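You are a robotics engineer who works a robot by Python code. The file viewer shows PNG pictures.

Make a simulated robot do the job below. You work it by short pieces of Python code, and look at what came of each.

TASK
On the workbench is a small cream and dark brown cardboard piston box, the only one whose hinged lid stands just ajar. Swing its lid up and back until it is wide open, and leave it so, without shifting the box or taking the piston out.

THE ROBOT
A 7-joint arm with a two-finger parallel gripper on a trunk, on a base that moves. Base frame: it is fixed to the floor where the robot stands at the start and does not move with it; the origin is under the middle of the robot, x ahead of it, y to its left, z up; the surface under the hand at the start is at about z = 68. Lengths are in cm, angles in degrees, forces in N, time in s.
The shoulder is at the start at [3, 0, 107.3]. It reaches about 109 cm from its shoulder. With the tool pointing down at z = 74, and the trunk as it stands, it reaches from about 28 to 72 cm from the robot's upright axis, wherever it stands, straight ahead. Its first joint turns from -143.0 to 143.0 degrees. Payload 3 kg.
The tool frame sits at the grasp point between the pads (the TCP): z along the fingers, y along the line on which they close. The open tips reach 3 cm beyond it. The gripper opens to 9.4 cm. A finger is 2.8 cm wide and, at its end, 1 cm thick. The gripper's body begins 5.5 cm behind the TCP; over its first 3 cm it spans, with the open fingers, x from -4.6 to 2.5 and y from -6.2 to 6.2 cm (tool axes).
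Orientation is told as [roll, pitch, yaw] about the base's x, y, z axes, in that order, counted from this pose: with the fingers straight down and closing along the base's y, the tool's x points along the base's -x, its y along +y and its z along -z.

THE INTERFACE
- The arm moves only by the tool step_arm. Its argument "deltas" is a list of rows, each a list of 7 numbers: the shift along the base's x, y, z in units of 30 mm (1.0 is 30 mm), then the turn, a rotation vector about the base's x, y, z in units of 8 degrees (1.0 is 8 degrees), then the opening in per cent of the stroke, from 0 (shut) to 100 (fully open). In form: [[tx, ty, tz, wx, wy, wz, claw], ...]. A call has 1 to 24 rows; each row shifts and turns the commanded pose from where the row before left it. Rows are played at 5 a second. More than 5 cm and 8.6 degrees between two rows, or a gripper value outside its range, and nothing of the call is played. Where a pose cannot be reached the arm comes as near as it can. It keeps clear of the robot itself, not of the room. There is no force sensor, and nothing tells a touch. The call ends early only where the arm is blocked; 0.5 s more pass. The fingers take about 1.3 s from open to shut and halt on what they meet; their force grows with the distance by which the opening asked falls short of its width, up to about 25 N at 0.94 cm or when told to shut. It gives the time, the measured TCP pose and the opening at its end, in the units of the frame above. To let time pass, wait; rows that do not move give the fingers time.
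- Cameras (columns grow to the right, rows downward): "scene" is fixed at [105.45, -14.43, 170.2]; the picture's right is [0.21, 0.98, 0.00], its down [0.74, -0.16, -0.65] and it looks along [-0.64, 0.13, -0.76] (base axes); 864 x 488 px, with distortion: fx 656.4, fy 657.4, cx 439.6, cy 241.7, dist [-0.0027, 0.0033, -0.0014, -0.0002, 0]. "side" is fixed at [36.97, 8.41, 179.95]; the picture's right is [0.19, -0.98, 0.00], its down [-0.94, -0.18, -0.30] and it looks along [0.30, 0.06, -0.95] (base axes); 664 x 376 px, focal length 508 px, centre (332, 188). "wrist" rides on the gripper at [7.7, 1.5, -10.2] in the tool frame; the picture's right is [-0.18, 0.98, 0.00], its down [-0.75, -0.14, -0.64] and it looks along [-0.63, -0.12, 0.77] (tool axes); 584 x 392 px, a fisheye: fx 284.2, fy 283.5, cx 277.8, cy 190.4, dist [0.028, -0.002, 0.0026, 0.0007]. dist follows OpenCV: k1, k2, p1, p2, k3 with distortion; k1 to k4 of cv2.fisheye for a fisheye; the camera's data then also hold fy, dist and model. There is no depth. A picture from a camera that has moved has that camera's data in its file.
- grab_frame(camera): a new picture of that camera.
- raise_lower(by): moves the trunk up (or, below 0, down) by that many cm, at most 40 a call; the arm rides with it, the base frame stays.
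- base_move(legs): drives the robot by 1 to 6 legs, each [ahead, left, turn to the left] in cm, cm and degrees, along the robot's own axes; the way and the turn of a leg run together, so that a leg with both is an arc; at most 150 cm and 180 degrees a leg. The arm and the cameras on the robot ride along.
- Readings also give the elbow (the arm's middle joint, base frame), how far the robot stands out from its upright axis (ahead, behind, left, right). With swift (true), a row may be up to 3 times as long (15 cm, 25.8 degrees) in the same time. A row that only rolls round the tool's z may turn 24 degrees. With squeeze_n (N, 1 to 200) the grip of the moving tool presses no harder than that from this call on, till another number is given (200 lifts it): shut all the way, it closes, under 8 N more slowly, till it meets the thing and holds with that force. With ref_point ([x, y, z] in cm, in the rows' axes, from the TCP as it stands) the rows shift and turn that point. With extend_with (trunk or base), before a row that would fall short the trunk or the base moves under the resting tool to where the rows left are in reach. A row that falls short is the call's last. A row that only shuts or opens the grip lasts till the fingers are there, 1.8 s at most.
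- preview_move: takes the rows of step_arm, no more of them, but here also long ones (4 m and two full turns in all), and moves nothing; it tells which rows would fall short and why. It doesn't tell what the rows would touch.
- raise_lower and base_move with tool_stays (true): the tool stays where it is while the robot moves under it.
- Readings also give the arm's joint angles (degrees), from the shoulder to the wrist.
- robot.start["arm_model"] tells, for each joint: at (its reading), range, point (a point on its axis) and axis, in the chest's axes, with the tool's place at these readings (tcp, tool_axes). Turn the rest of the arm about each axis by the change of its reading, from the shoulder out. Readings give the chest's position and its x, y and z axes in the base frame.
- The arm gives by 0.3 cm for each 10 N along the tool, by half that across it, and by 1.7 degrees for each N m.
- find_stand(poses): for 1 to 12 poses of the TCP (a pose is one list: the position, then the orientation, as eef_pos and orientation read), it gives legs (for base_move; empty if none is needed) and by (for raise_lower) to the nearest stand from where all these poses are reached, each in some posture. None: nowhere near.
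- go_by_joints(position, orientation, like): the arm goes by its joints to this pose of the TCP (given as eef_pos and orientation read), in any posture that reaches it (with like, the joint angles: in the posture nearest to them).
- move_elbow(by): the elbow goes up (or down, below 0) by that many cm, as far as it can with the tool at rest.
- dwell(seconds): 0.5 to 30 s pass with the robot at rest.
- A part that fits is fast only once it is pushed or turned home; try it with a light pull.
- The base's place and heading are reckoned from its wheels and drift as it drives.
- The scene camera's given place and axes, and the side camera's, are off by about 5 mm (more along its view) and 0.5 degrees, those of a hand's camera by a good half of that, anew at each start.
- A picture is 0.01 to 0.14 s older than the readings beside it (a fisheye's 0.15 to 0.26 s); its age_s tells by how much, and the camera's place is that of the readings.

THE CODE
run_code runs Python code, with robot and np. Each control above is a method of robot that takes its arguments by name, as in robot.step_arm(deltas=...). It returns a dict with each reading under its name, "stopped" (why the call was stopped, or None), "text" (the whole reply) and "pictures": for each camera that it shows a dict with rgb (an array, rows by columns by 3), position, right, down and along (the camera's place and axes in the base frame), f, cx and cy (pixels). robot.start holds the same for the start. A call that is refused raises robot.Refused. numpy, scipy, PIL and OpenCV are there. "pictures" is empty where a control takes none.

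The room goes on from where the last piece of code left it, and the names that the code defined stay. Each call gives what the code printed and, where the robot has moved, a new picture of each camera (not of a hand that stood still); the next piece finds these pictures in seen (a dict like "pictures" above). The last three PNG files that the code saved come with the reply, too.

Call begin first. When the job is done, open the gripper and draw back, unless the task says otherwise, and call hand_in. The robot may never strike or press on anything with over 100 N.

Request:
begin()

```text
The code runs in /workdir/runs/start0.
time: 0.0
eef_pos: [55.64, -35.45, 113.68]
orientation: [0.1, 0.0, 0.0]
gripper_width: 9.39
joint angles: [25.6, 17.4, 6.0, 11.3, -7.4, 27.3, -34.1]
elbow: [37.3, -23.25, 145.16]
trunk travel left (down, up): [-16.5, 22.5]
robot x, y, heading: [-0.09, 0.03, -0.1]
stands out: [62.5, 29.2, 26.1, 42.1]
chest position: [0.3, -0.17, 115.71]
chest axes: [[1.0, 0.0, -0.0025], [0.0, 1.0, 0.0016], [0.0025, -0.0016, 1.0]]
at 0 s; pictures: scene, wrist, side
```

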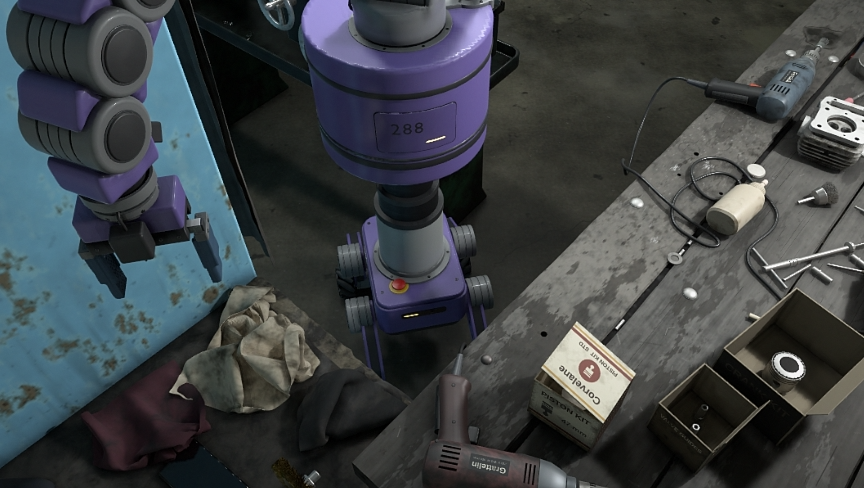

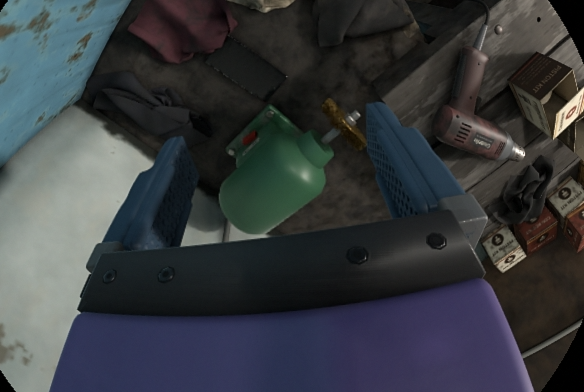

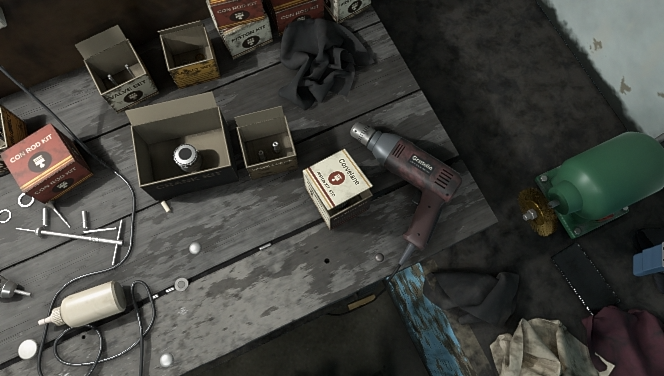

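```python
from PIL import Image
import cv2
S=robot.start
print(S.keys())
for k,v in S['pictures'].items():
    print(k,{a:b for a,b in v.items() if a!='rgb'})
print(S['arm_model'])
def crop(p,x0,y0,x1,y1,s,name):
    im=Image.fromarray(p['rgb'][y0:y1,x0:x1]).resize(((x1-x0)*s,(y1-y0)*s),Image.LANCZOS); im.save(name)
P=S['pictures']
crop(P['scene'],500,300,660,470,6,'a.png')
crop(P['side'],280,125,400,245,8,'b.png')
crop(P['wrist'],484,30,584,160,7,'c.png')
```

```text
dict_keys(['stopped', 'text', 'time', 'eef_pos', 'orientation', 'gripper_width', 'joint angles', 'elbow', 'trunk travel left (down, up)', 'robot x, y, heading', 'stands out', 'chest position', 'chest axes', 'pictures', 'arm_model'])
scene {'position': array([105.45, -14.43, 170.2 ]), 'right': array([0.207 , 0.9783, 0.    ]), 'down': array([ 0.7423, -0.1571, -0.6514]), 'along': array([-0.6373,  0.1348, -0.7587]), 'f': 656.4, 'cx': 439.6, 'cy': 241.7, 'fy': 657.4, 'dist': array([-0.0027,  0.0033, -0.0014, -0.0002,  0.    ]), 'model': 'radial', 'age_s': 0.047}
wrist {'position': array([ 47.99, -33.9 , 124.  ]), 'right': array([1.840e-01, 9.829e-01, 5.000e-04]), 'down': array([ 0.7551, -0.1416,  0.6402]), 'along': array([ 0.6293, -0.1174, -0.7681]), 'f': 284.2, 'cx': 277.8, 'cy': 190.4, 'fy': 283.5, 'dist': array([ 0.028 , -0.002 ,  0.0026,  0.0007]), 'model': 'fisheye', 'age_s': 0.226}
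side {'position': array([ 36.97,   8.41, 179.95]), 'right': array([ 0.1877, -0.9822,  0.    ]), 'down': array([-0.9367, -0.179 , -0.301 ]), 'along': array([ 0.2956,  0.0565, -0.9536]), 'f': 508.5, 'cx': 332.0, 'cy': 188.0, 'age_s': 0.036}
{'at': [25.57, 17.44, 6.02, 11.31, -7.38, 27.26, -34.09], 'range': [[-141.0, 141.0], [-24.0, 37.0], [-36.0, 36.0], [-17.0, 37.0], [-164.0, 164.0], [-39.0, 39.0], [-172.0, 172.0]], 'point': [[2.73, 0.17, -8.41], [8.04, -2.36, 12.21], [17.42, -7.63, 20.55], [37.16, -22.95, 29.7], [42.76, -26.74, 28.76], [54.98, -35.01, 17.94], [55.0, -35.02, 11.94]], 'axis': [[0.0025, -0.0016, -1.0], [1.2946, 2.7063, -0.0012], [1.1067, -0.5301, -1.5793], [2.2823, 3.2451, 0.5101], [0.8202, -0.5551, -0.1382], [1.6816, 2.4844, 0.0008], [0.004, -0.0024, -1.0]], 'slides': [False, False, False, False, False, False, False], 'tcp': [55.05, -35.05, -1.56], 'tool_axes': [[-1.0, 0.0, -0.004], [0.0, 1.0, -0.0024], [0.004, -0.0024, -1.0]]}
at 0 s; pictures: a.png, b.png, c.png
```

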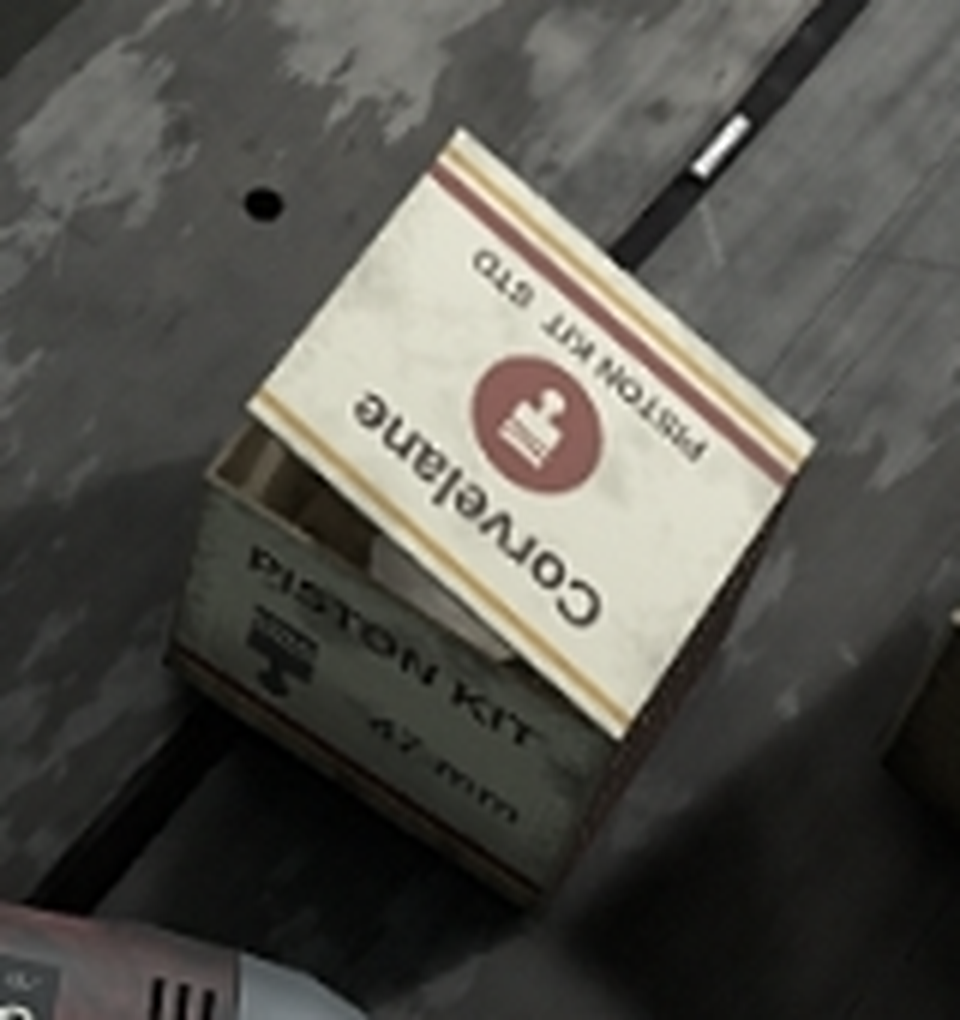

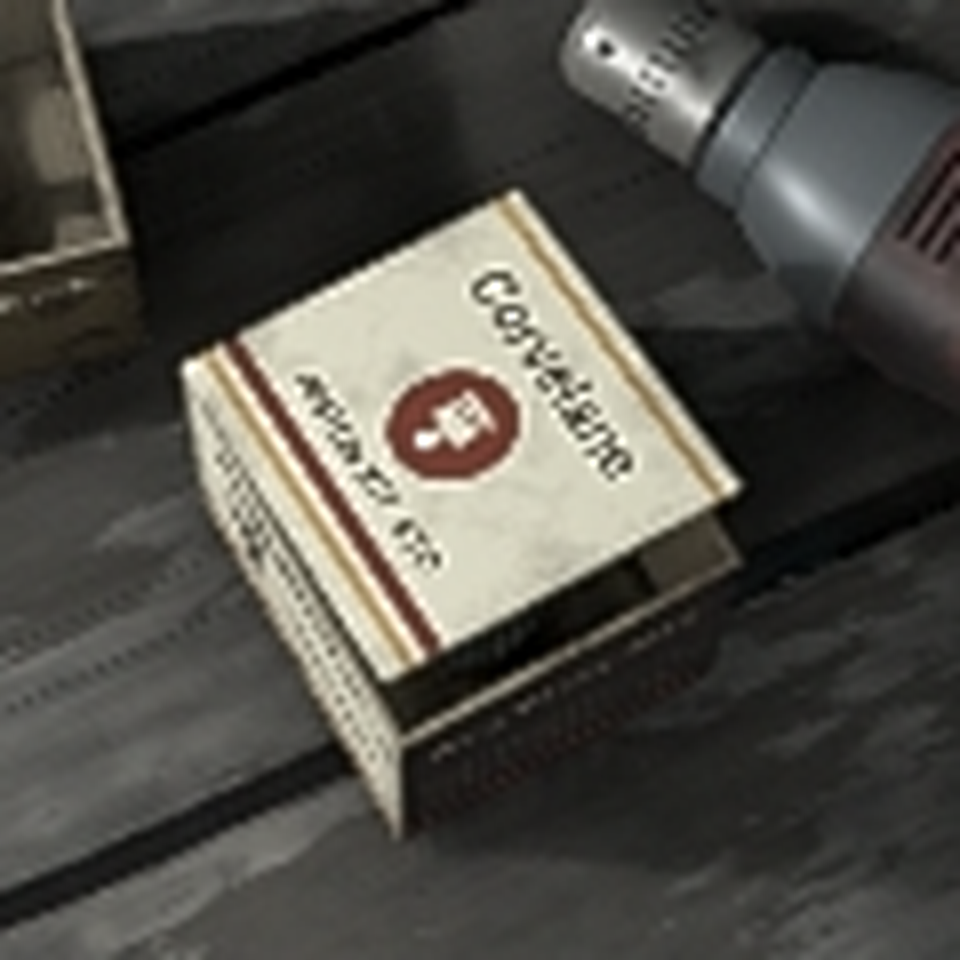

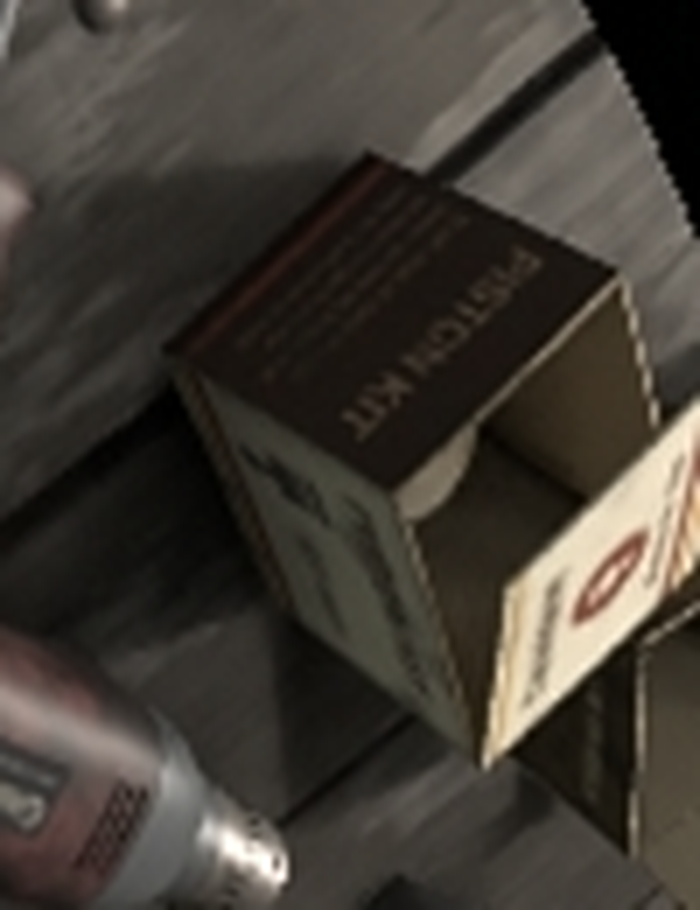

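```python
def ray(p,u,v):
    fx=p['f']; fy=p.get('fy',fx)
    K=np.array([[fx,0,p['cx']],[0,fy,p['cy']],[0,0,1.]])
    pt=np.array([[[u,v]]],float)
    if p.get('model')=='fisheye': n=cv2.fisheye.undistortPoints(pt,K,np.array(p['dist'],float))[0,0]
    elif 'dist' in p: n=cv2.undistortPoints(pt,K,np.array(p['dist'],float))[0,0]
    else: n=np.array([(u-p['cx'])/fx,(v-p['cy'])/fy])
    d=n[0]*np.array(p['right'])+n[1]*np.array(p['down'])+np.array(p['along'])
    return np.array(p['position'],float),d/np.linalg.norm(d)
def proj(p,X):
    X=np.atleast_2d(np.array(X,float))-p['position']
    c=np.stack([X@p['right'],X@p['down'],X@p['along']],1)
    fx=p['f']; fy=p.get('fy',fx)
    K=np.array([[fx,0,p['cx']],[0,fy,p['cy']],[0,0,1.]])
    if p.get('model')=='fisheye': return cv2.fisheye.projectPoints(c[None],np.zeros(3),np.zeros(3),K,np.array(p['dist'],float))[0][0]
    return cv2.projectPoints(c,np.zeros(3),np.zeros(3),K,np.array(p.get('dist',np.zeros(5)),float))[0][:,0]
def tri(rs):
    A=np.zeros((3,3));b=np.zeros(3)
    for o,d in rs:
        M=np.eye(3)-np.outer(d,d);A+=M;b+=M@o
    X=np.linalg.solve(A,b)
    return X,[round(float(np.linalg.norm(np.cross(X-o,d))),2) for o,d in rs]
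def onz(r,z):
    o,d=r; return o+d*(z-o[2])/d[2]
sc=lambda u,v: ray(P['scene'],500+u/6-.5,300+v/6-.5)
sd=lambda u,v: ray(P['side'],280+u/8-.5,125+v/8-.5)
wr=lambda u,v: ray(P['wrist'],484+u/7-.5,30+v/7-.5)
pts={'A':[sc(817,440),sd(183,365)],'B':[sc(620,740),sd(515,188)],'C':[sc(246,405),sd(744,487)],'D':[sc(460,126),sd(387,683)],
'Crim':[sc(206,473),sd(740,563)],'B3':[sc(620,740),sd(515,188),wr(485,770)],'C3':[sc(246,405),sd(744,487),wr(506,587)],'Crim3':[sc(206,473),sd(740,563),wr(395,492)],
'Drim':[sd(402,738),wr(622,272)],'Dbot':[sd(400,838),wr(370,150)],'Cbot':[sc(165,660),wr(163,348)],'Bbot':[sc(545,912),wr(292,615)]}
np.set_printoptions(precision=2,suppress=True)
T={}
for k,v in pts.items():
    T[k],e=tri(v); print(k,T[k],e)
```

```text
A [67.21 20.29 90.91] [0.59, 0.59]
B [73.05 13.45 90.69] [0.51, 0.51]
C [65.49  7.01 94.41] [0.5, 0.5]
D [59.62 13.94 94.5 ] [0.55, 0.55]
Crim [64.94  6.71 90.54] [0.5, 0.5]
B3 [73.09 13.45 90.18] [0.64, 0.44, 0.25]
C3 [65.48  6.97 93.81] [0.66, 0.45, 0.29]
Crim3 [64.94  6.66 89.94] [0.67, 0.43, 0.3]
Drim [59.27 13.12 89.95] [0.12, 0.12]
Dbot [59.16 13.17 80.5 ] [0.04, 0.04]
Cbot [64.92  7.1  80.13] [0.46, 0.46]
Bbot [73.19 13.85 80.98] [0.33, 0.33]
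at 0 s; pictures: none, as the robot has not moved
```

```python
from scipy.spatial.transform import Rotation as Rot
R0=np.diag([-1.,1,-1])
def Rof(o): return Rot.from_euler('xyz',o,degrees=True).as_matrix()@R0
def oof(R): return Rot.from_matrix(R@R0).as_euler('xyz',degrees=True)
st={'p':np.array(S['eef_pos'],float),'R':Rof(S['orientation']),'g':100}
def rows_to(p0,Ra,p1,Rb,g,step=2.5,astep=6):
    dp=np.array(p1,float)-p0; rv=Rot.from_matrix(Rb@Ra.T).as_rotvec(degrees=True)
    n=max(1,int(np.ceil(max(np.linalg.norm(dp)/step,np.linalg.norm(rv)/astep))))
    return [list(dp/n/3)+list(rv/n/8)+[g] for _ in range(n)]
def show(r):
    print({k:r[k] for k in ['stopped','time','eef_pos','orientation','gripper_width','joint angles','elbow','chest position'] if k in r})
def upd(r):
    st['p']=np.array(r['eef_pos'],float); st['R']=Rof(r['orientation']); st['r']=r
def path_rows(wps,g,step=2.5,astep=6):
    p,R=st['p'],st['R']; rows=[]
    for q,o in wps:
        Rb=Rof(o); rows+=rows_to(p,R,q,Rb,g,step,astep); p=np.array(q,float);R=Rb
    return rows
def prev(wps):
    rows=path_rows(wps,st['g'],20,30); print(len(rows),robot.preview_move(deltas=[[float(x) for x in r] for r in rows])['text'])
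def go(wps,g=None,step=2.5,astep=6,**kw):
    if g is not None: st['g']=g
    rows=[[float(x) for x in r] for r in path_rows(wps,st['g'],step,astep)]
    for i in range(0,len(rows),24):
        r=robot.step_arm(deltas=rows[i:i+24],**kw); upd(r)
        if r['stopped']: print(r['text']); break
    show(r); return r
u=np.array([.76,.649,0]);h=np.array([-.649,.76,0]);ez=np.array([0,0,1.])
H=np.array([70.1,16.9,90.5])
def arc(th,r): return H+r*(-u*np.cos(np.radians(th))+ez*np.sin(np.radians(th)))
def tcp(tip,o): return tip-3*Rof(o)[:,2]
wps=[([55,-3,113.7],[0,0,40.5]),([53,2,106],[0,-40,40.5])]
prev(wps)
for th,r,ph in [(10,16,25),(10,9,25),(45,9,30),(90,9,45),(130,9,60)]:
    o=[0,ph-90,40.5]; wps.append((tcp(arc(th,r),o),o))
prev(wps)
for nm,(a,b) in {'nb box rim':((297,153),(770,402)),'nb2':((245,170),(703,363))}.items():
    print(nm,tri([ray(P['side'],*a),ray(P['scene'],*b)]))
print(tri([ray(P['side'],297,153),ray(P['scene'],657,403)]))
print(tri([ray(P['side'],245,166),ray(P['scene'],703,363)]))
```

```text
4 every row is in reach
9 every row is in reach
nb box rim (array([73.48, 27.05, 94.33]), [7.29, 7.29])
nb2 (array([66.26, 31.6 , 87.82]), [0.66, 0.66])
(array([71.13, 22.25, 88.84]), [0.55, 0.55])
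(array([66.69, 31.38, 88.62]), [0.44, 0.44])
at 0 s; pictures: scene, wrist, side
```

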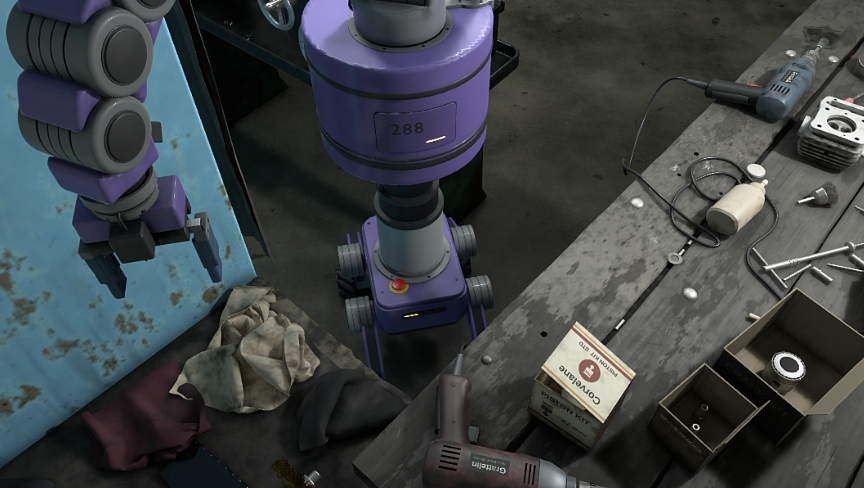

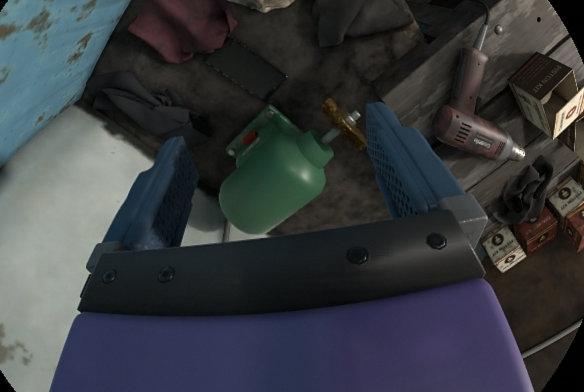

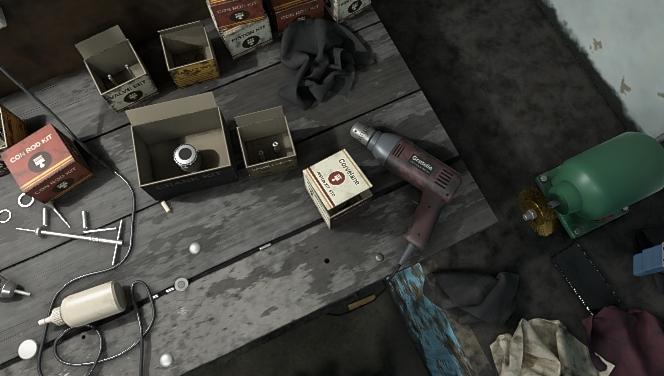

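```python
r=go([([55,-3,113.7],[0,0,40.5]),([55,4,106],[0,-25,40.5])],g=100)
V1=r['pictures']
Image.fromarray(V1['wrist']['rgb']).resize((1168,784),Image.LANCZOS).save('a.png')
```

```text
{'stopped': None, 'time': 4.8, 'eef_pos': [54.9, 4.23, 106.07], 'orientation': [-0.1, -24.9, 40.7], 'gripper_width': 9.39, 'joint angles': [-2.0, 9.9, 11.5, 29.1, -0.9, 5.4, -52.6], 'elbow': [34.77, -6.78, 146.29], 'chest position': [0.32, -0.0, 115.66]}
Traceback (most recent call last):
  File "code4", line 4, in <module>
    Image.fromarray(V1['wrist']['rgb']).resize((1168,784),Image.LANCZOS).save('a.png')
                    ~~^^^^^^^^^
KeyError: 'wrist'
at 5 s; pictures: scene, wrist, side
```

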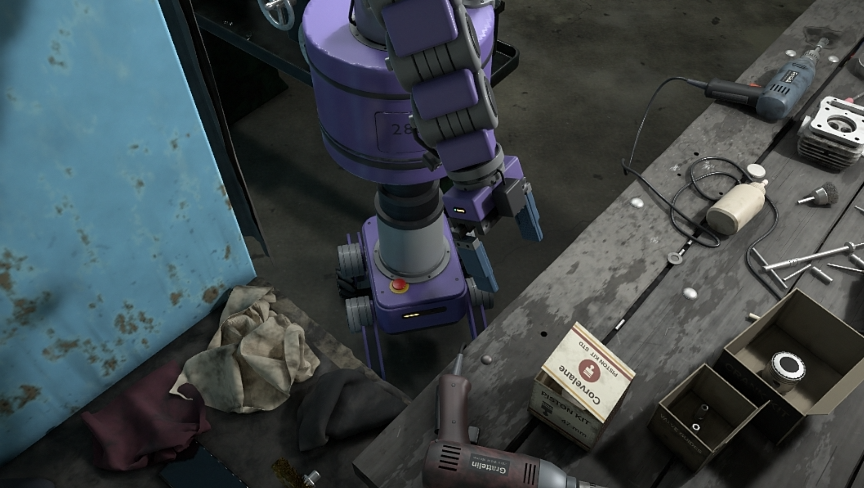

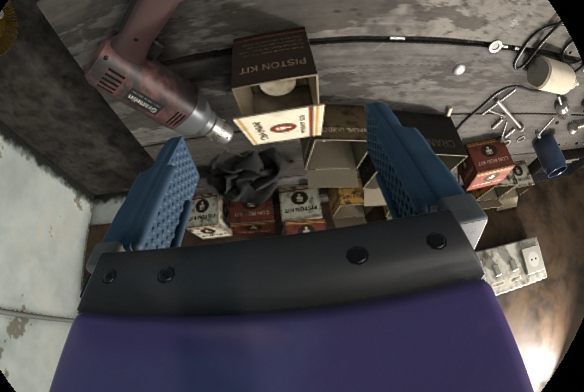

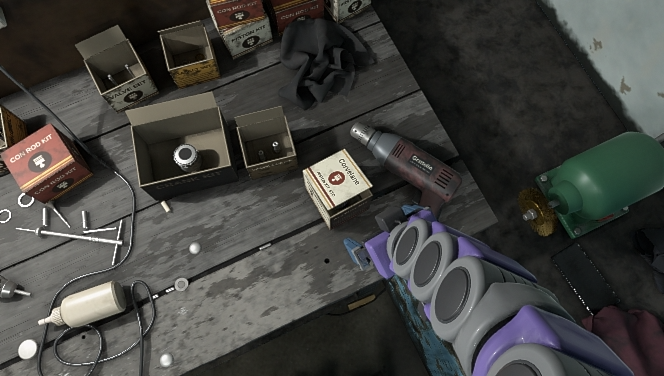

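```python
V1=seen
def over(p,box,s,name,pts={}):
    x0,y0,x1,y1=box
    im=np.array(Image.fromarray(p['rgb'][y0:y1,x0:x1]).resize(((x1-x0)*s,(y1-y0)*s),Image.LANCZOS))
    for k,X in pts.items():
        q=proj(p,X)[0]; c=(int((q[0]+.5-x0)*s),int((q[1]+.5-y0)*s))
        cv2.circle(im,c,4,(0,255,0),1); cv2.putText(im,k,(c[0]+5,c[1]-5),0,.45,(0,255,0),1)
    Image.fromarray(im).save(name)
over(V1['wrist'],(215,15,345,155),7,'a.png',{k:T[k] for k in ['A','B','C','D','Crim','Drim','Dbot','Cbot']})
print({a:b for a,b in V1['wrist'].items() if a!='rgb'})
```

```text
{'position': array([ 45.45,  -1.9 , 111.98]), 'right': array([-0.51,  0.86,  0.07]), 'down': array([0.4 , 0.16, 0.9 ]), 'along': array([ 0.76,  0.49, -0.43]), 'f': 284.2, 'cx': 277.8, 'cy': 190.4, 'fy': 283.5, 'dist': array([ 0.03, -0.  ,  0.  ,  0.  ]), 'model': 'fisheye', 'age_s': 0.22}
at 5 s; pictures: a.png
```

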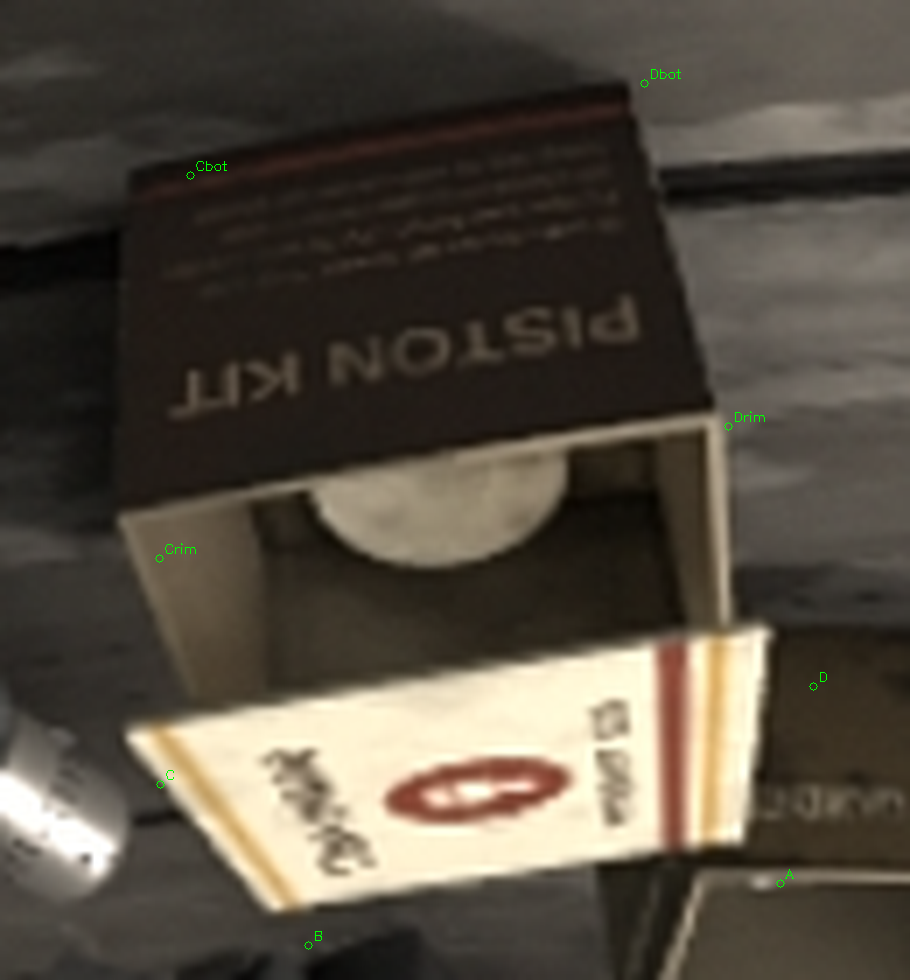

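```python
o=[0,-62,40.5]
tip=np.array([62.3,9.7,92])-8*u+ez*5
r=go([(tcp(tip,o),o)],g=100)
robot.dwell(seconds=0.5)
V2=robot.grab_frame(camera='wrist')['pictures']
over(V2['wrist'],(180,10,400,240),4,'a.png',{k:T[k] for k in ['A','B','C','D','Crim','Drim','Dbot','Cbot']})
```

```text
{'stopped': None, 'time': 7.5, 'eef_pos': [54.12, 2.8, 98.51], 'orientation': [0.5, -61.9, 39.9], 'gripper_width': 9.39, 'joint angles': [15.4, 15.7, 31.4, 34.0, -82.0, -7.3, -26.3], 'elbow': [28.52, -23.42, 125.97], 'chest position': [0.18, 0.03, 112.69]}
at 8 s; pictures: scene, wrist, side, a.png
```

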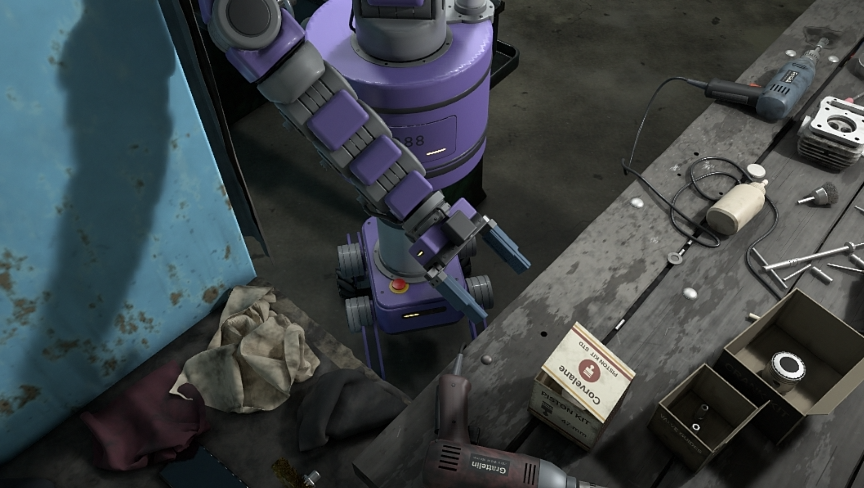

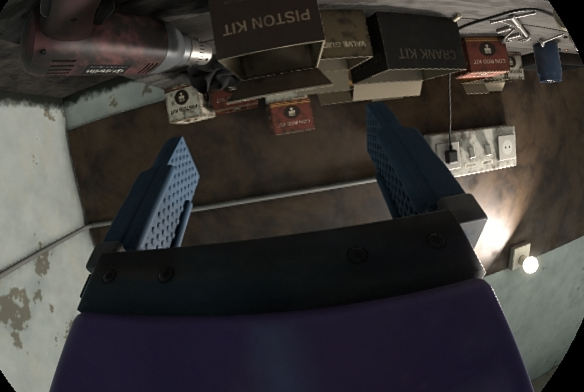

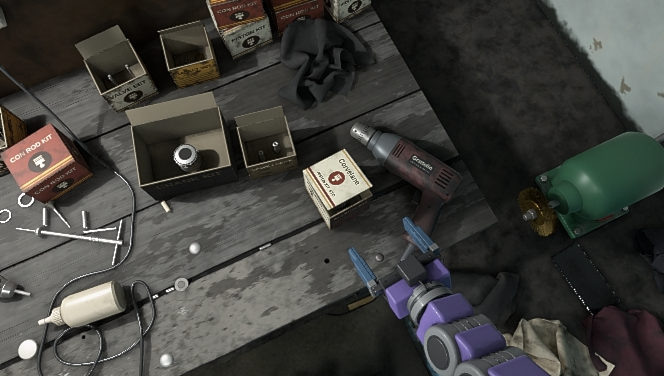

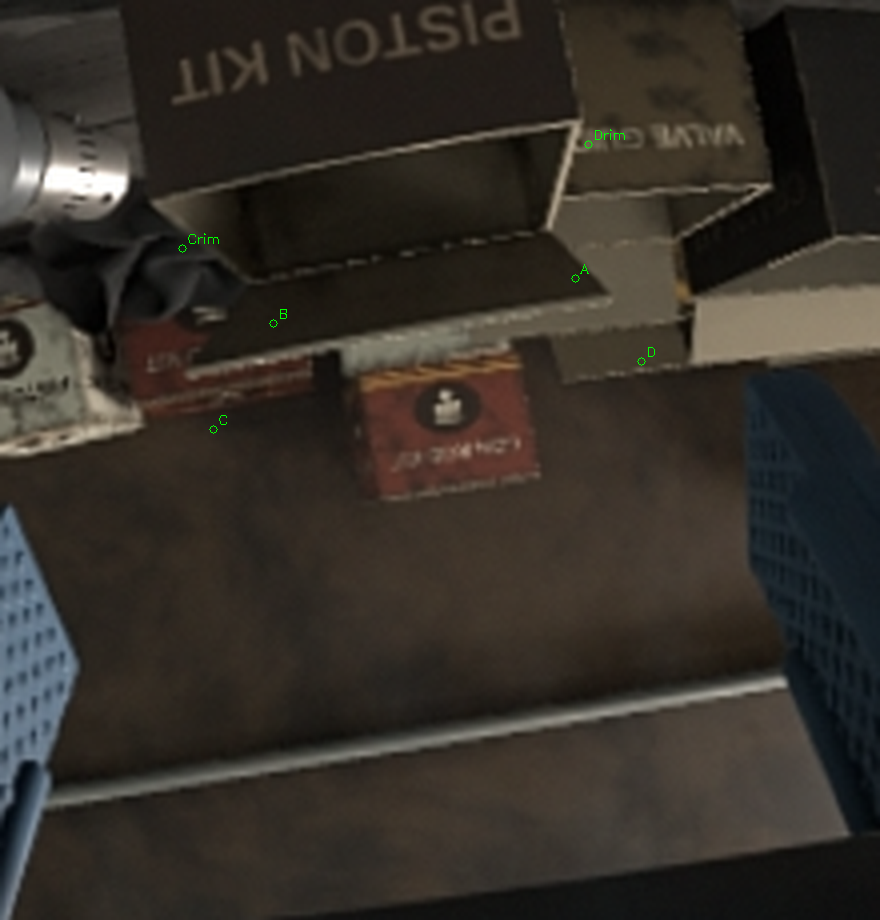

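```python
from scipy.optimize import least_squares
obs=[]
def add(p,cam,x0,y0,s,d):
    for k,(a,b) in d.items(): obs.append((p,cam,k,np.array([x0+a/s-.5,y0+b/s-.5])))
add(P['scene'],0,500,300,6,{'A':(817,440),'B':(620,740),'C':(246,405),'D':(460,126),'Crim':(206,473),'Cbot':(165,660),'Bbot':(545,912)})
add(P['side'],1,280,125,8,{'A':(183,365),'B':(515,188),'C':(744,487),'D':(387,683),'Crim':(740,563),'Drim':(402,738),'Dbot':(400,838)})
add(P['wrist'],2,484,30,7,{'B':(485,770),'C':(506,587),'Crim':(395,492),'Drim':(622,272),'Dbot':(370,150),'Cbot':(163,348),'Bbot':(292,615)})
add(V1['wrist'],2,215,15,7,{'A':(742,842),'B':(272,912),'C':(125,733),'D':(770,627),'Crim':(118,517),'Drim':(720,412),'Dbot':(627,83),'Cbot':(130,175)})
add(V2['wrist'],2,180,10,4,{'A':(553,232),'B':(247,283),'C':(183,371),'D':(612,298),'Crim':(152,201),'Drim':(580,120)})
def model(x):
    hx,hy,hz,yaw,W,L,Hh,th,Ll=x[:9]
    uu=np.array([np.cos(np.radians(yaw)),np.sin(np.radians(yaw)),0]);hh=np.array([-uu[1],uu[0],0]);Hc=np.array([hx,hy,hz])
    l=Ll*(-uu*np.cos(np.radians(th))+ez*np.sin(np.radians(th)))
    A=Hc+hh*W/2;B=Hc-hh*W/2
    return {'A':A,'B':B,'C':B+l,'D':A+l,'Crim':B-uu*L,'Drim':A-uu*L,'Cbot':B-uu*L-ez*Hh,'Dbot':A-uu*L-ez*Hh,'Bbot':B-ez*Hh,'Abot':A-ez*Hh}
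def adj(p,e):
    M=np.stack([p['right'],p['down'],p['along']],1); q=dict(p)
    q['position']=p['position']+M@e[:3]; M2=M@Rot.from_rotvec(e[3:],degrees=True).as_matrix()
    q['right'],q['down'],q['along']=M2.T; return q
sig=np.array([.5,.5,.8,.5,.5,.5]*2+[.3,.3,.3,.3,.3,.3])
def res(x):
    m=model(x); out=[]
    for p,c,k,uv in obs: out+=list((proj(adj(p,x[9+6*c:15+6*c]),m[k])[0]-uv)/.7)
    return np.r_[out,x[9:]/sig]
f=least_squares(res,np.r_[70.1,16.9,90.5,40.5,9,10.5,10,21,10.5,np.zeros(18)])
X=f.x;print(X[:9],X[9:].reshape(3,6),np.sqrt(np.mean(f.fun**2)))
print(np.sqrt(np.diag(np.linalg.inv(f.jac.T@f.jac)))[:9])
M=model(X);print(M)
camid={'scene':0,'side':1,'wrist':2}
def cal(pics,n): c=camid[n]; return adj(pics[n],X[9+6*c:15+6*c])
def toolpts(d): return {k:st['p']+st['R']@np.array(v,float) for k,v in d.items()}
tp=toolpts({'l':(0,4.7,3),'r':(0,-4.7,3),'l+':(1.4,4.7,3),'r+':(1.4,-4.7,3),'l-':(-1.4,4.7,3),'r-':(-1.4,-4.7,3)})
over(cal(seen,'wrist'),(130,60,450,260),4,'a.png',tp)
over(cal(seen,'scene'),(410,200,550,340),6,'b.png',tp)
over(cal(seen,'side'),(335,200,455,310),7,'c.png',tp)
```

```text
[70.75 17.03 89.8  40.15  9.1  10.69  9.33 20.36 10.71] [[-0.15  0.23 -0.12 -0.36 -0.14  0.27]
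 [-0.22 -0.15 -0.34  0.21 -0.13 -0.12]
 [ 0.16  0.39  0.58  0.19  0.28  0.05]] 0.6995726089134273
[0.17 0.17 0.13 0.23 0.05 0.07 0.09 0.25 0.08]
{'A': array([67.82, 20.51, 89.8 ]), 'B': array([73.69, 13.56, 89.8 ]), 'C': array([66.01,  7.08, 93.53]), 'D': array([60.14, 14.04, 93.53]), 'Crim': array([65.52,  6.67, 89.8 ]), 'Drim': array([59.65, 13.62, 89.8 ]), 'Cbot': array([65.52,  6.67, 80.47]), 'Dbot': array([59.65, 13.62, 80.47]), 'Bbot': array([73.69, 13.56, 80.47]), 'Abot': array([67.82, 20.51, 80.47])}
at 8 s; pictures: a.png, b.png, c.png
```

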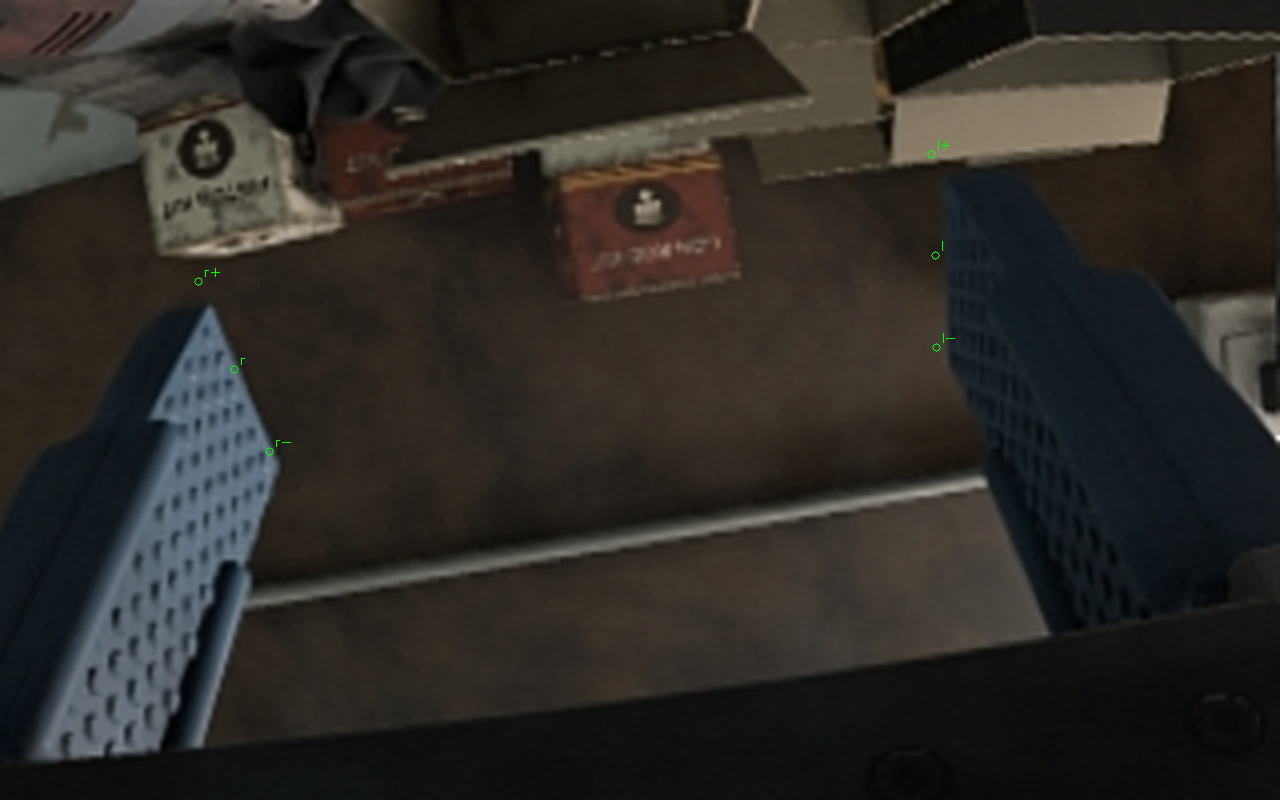

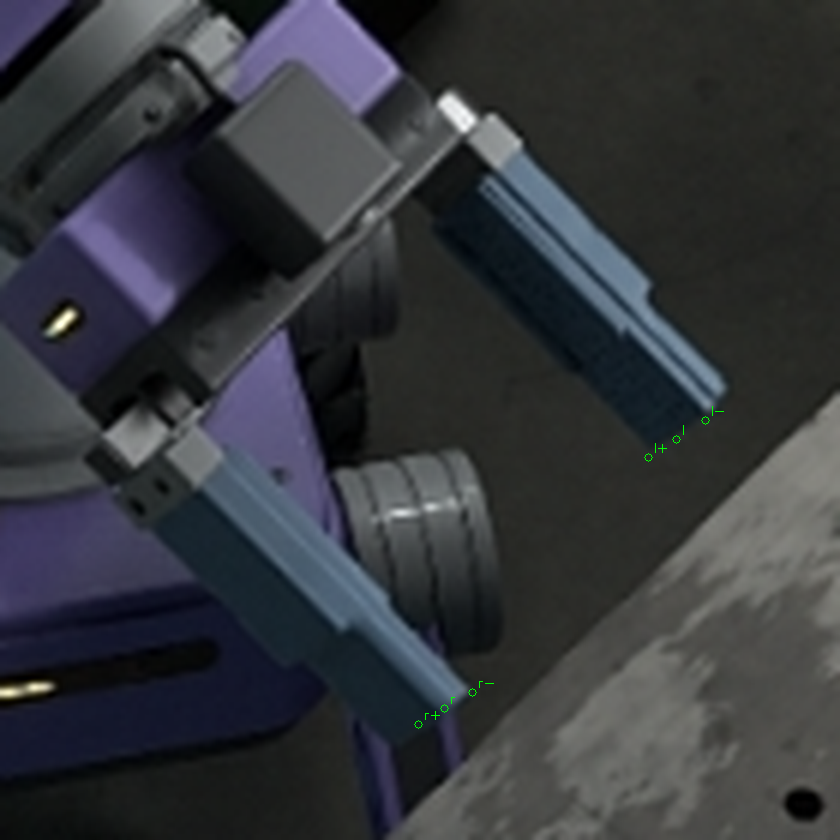

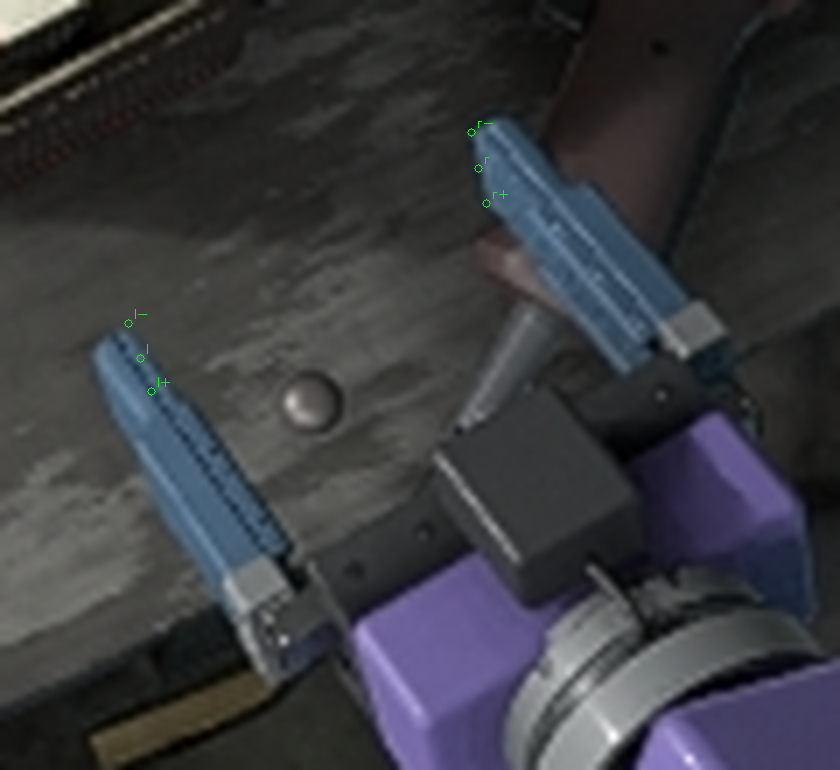

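```python
H=X[:3].copy(); yaw=X[3]
u=np.array([np.cos(np.radians(yaw)),np.sin(np.radians(yaw)),0]);h=np.array([-u[1],u[0],0])
def ori(ph): return oof(Rof([0,ph-90,yaw])@Rot.from_euler('z',90,degrees=True).as_matrix())
def loc(p): d=np.array(p)-H; return np.array([d@u,d@h,d[2]])
def tipnow(): return loc(st['p']+3*st['R'][:,2])
o=ori(20)
print(Rof(o))
w1=(tcp(H-16*u+ez*5,o),o); w2=(tcp(H-13.5*u+ez*2.7,o),o)
plan=[w1,w2]+[(tcp(arc(th,9),ori(ph)),ori(ph)) for th,ph in [(10,20),(40,25),(70,35),(100,45),(130,60)]]
prev(plan)
r=go([w1],g=0)
r=go([w2],g=0,step=1)
print(tipnow())
```

```text
[[-0.64  0.26  0.72]
 [ 0.76  0.22  0.61]
 [ 0.    0.94 -0.34]]
10 would fall short: row 10 (row 10: joint 7 at its end (1 is at the shoulder); short by 3.6 cm and 11.0 degrees; another posture of the arm reaches the last pose; with extend_with the robot looks for a place from which the rows are in reach)
{'stopped': None, 'time': 12.2, 'eef_pos': [56.52, 4.97, 95.74], 'orientation': [69.9, 0.0, -49.9], 'gripper_width': 0.01, 'joint angles': [9.9, 19.2, 29.9, 32.2, -87.4, -13.4, 68.7], 'elbow': [32.19, -21.63, 121.82], 'chest position': [0.2, -0.1, 113.0]}
{'stopped': None, 'time': 13.4, 'eef_pos': [58.27, 6.56, 93.66], 'orientation': [70.0, -0.1, -49.9], 'gripper_width': 0.01, 'joint angles': [3.9, 20.4, 29.0, 30.7, -84.7, -15.2, 71.3], 'elbow': [35.08, -19.05, 120.79], 'chest position': [0.31, 0.0, 113.26]}
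[-13.48   0.04   2.83]
at 13 s; pictures: scene, wrist, side
```

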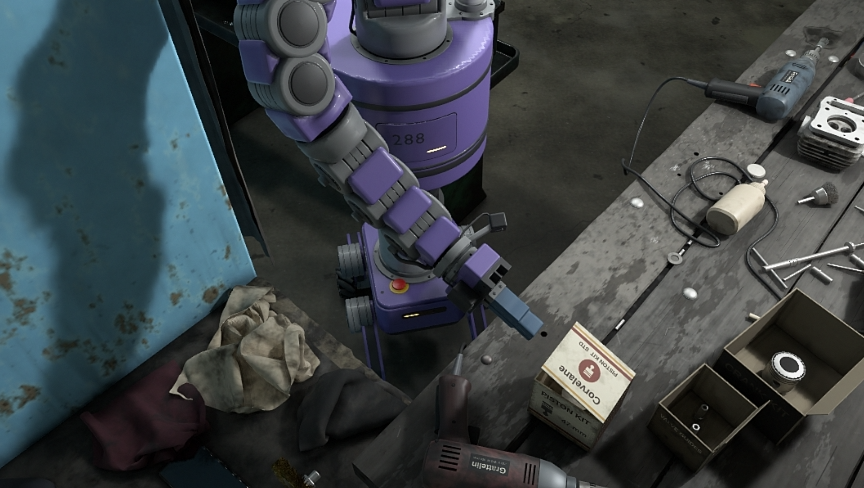

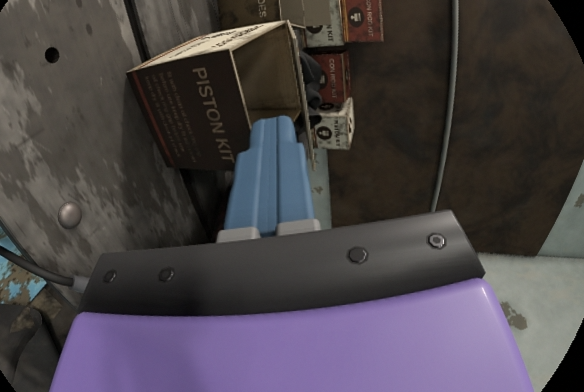

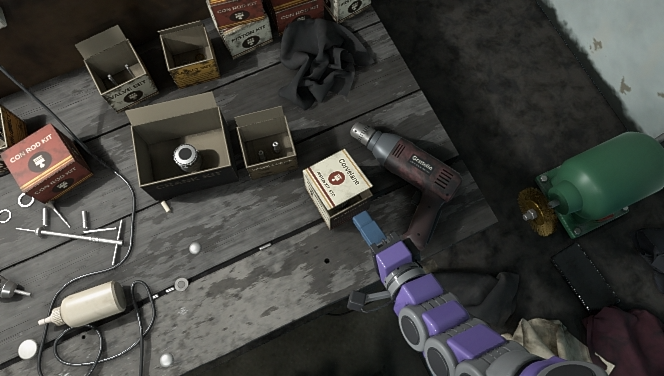

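```python
for phs in [(20,20,20,25,30,35),(20,20,25,30,35,45)]:
    plan=[(tcp(arc(th,8.6),ori(ph)),ori(ph)) for th,ph in zip([11,40,70,100,120,140],phs)]
    prev(plan)
tp=toolpts({'t':(1.4,-1,3),'b':(1.4,1,3)})
tp.update({k:M[k] for k in ['A','B','C','D','Crim','Drim','Dbot','Cbot']})
over(cal(seen,'wrist'),(110,0,370,200),4,'a.png',tp)
```

```text
6 every row is in reach
6 every row is in reach
at 13 s; pictures: scene, wrist, side, a.png
```

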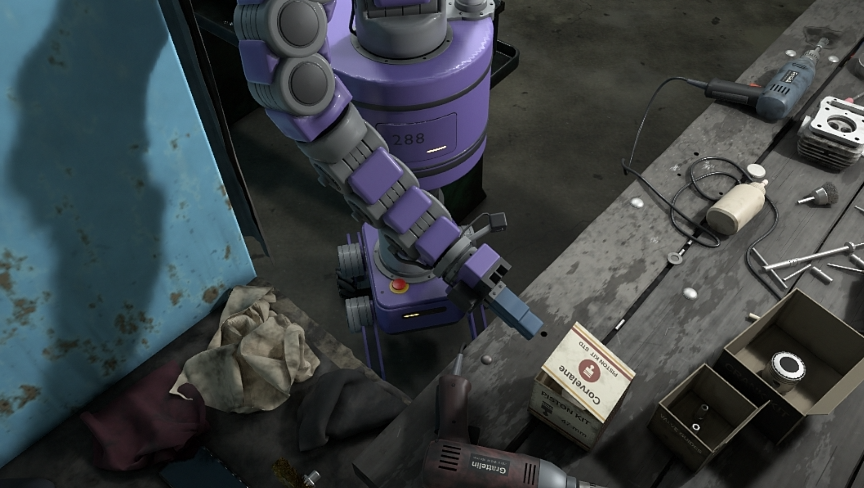

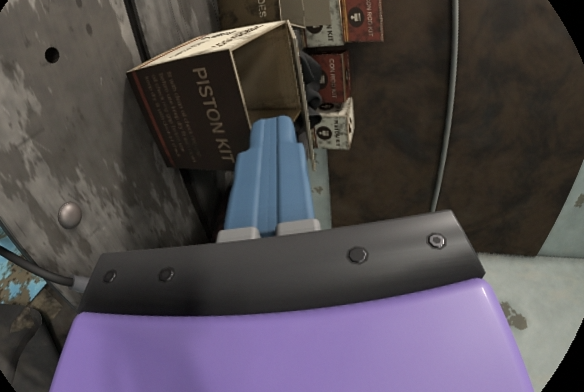

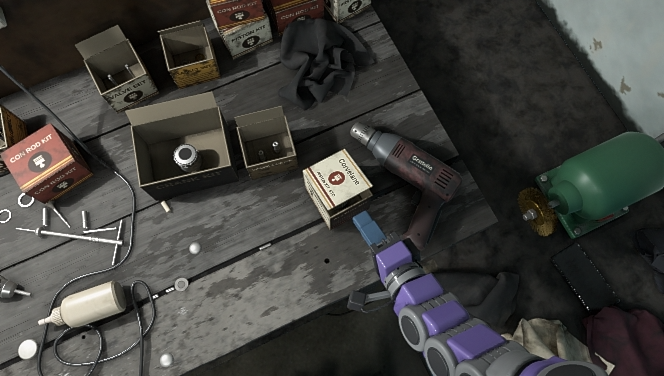

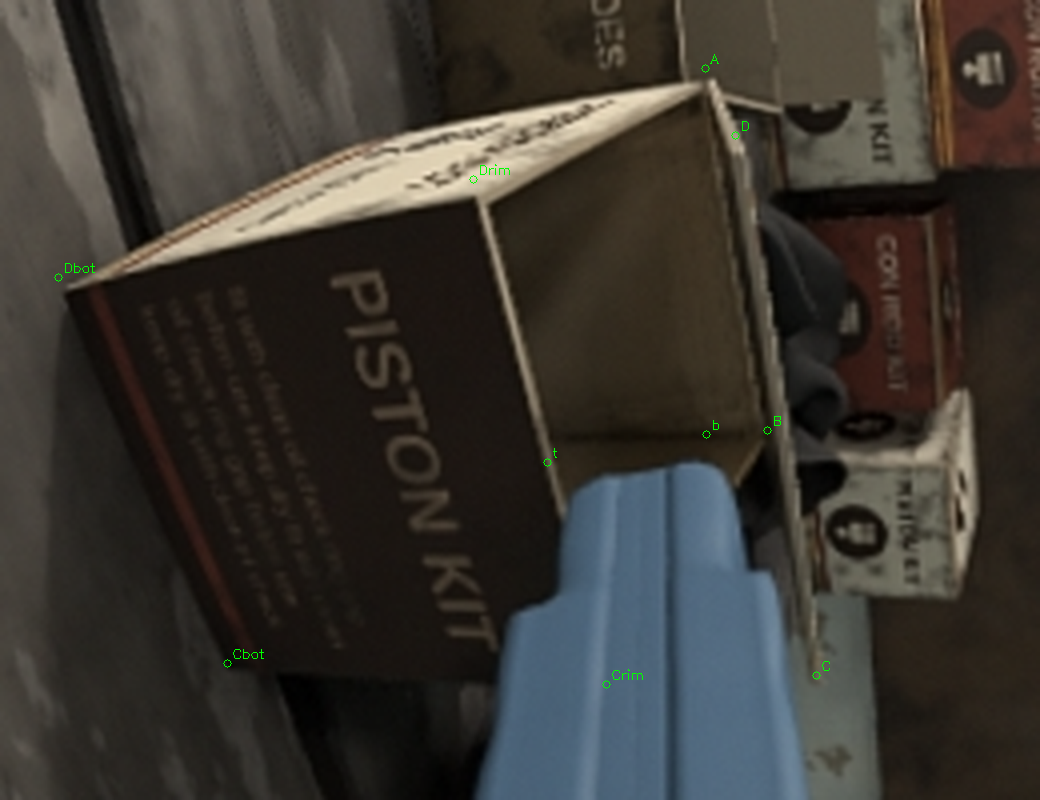

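```python
o=ori(20)
r=go([(tcp(H-11.5*u+ez*2.3,o),o),(tcp(H-8.9*u+ez*1.6,o),o)],g=0,step=0.5)
print(tipnow())
def look():
    pics={n:robot.grab_frame(camera=n)['pictures'][n] for n in ['scene','side','wrist']}
    pts={k:M[k] for k in ['A','B','Crim','Drim','Dbot','Cbot','Bbot']}
    over(cal(pics,'wrist'),(60,0,420,240),3,'a.png',pts)
    over(cal(pics,'scene'),(490,270,700,470),5,'b.png',pts)
    over(cal(pics,'side'),(255,105,405,255),6,'c.png',pts)
    return pics
L=look()
```

```text
{'stopped': None, 'time': 16.2, 'eef_pos': [61.69, 9.39, 92.34], 'orientation': [69.9, -0.1, -49.9], 'gripper_width': 0.01, 'joint angles': [-5.3, 21.3, 27.7, 28.5, -79.4, -16.6, 77.5], 'elbow': [38.65, -14.02, 120.51], 'chest position': [0.34, 0.04, 113.26]}
[-9.04 -0.    1.51]
at 16 s; pictures: scene, wrist, side, a.png, b.png, c.png
```

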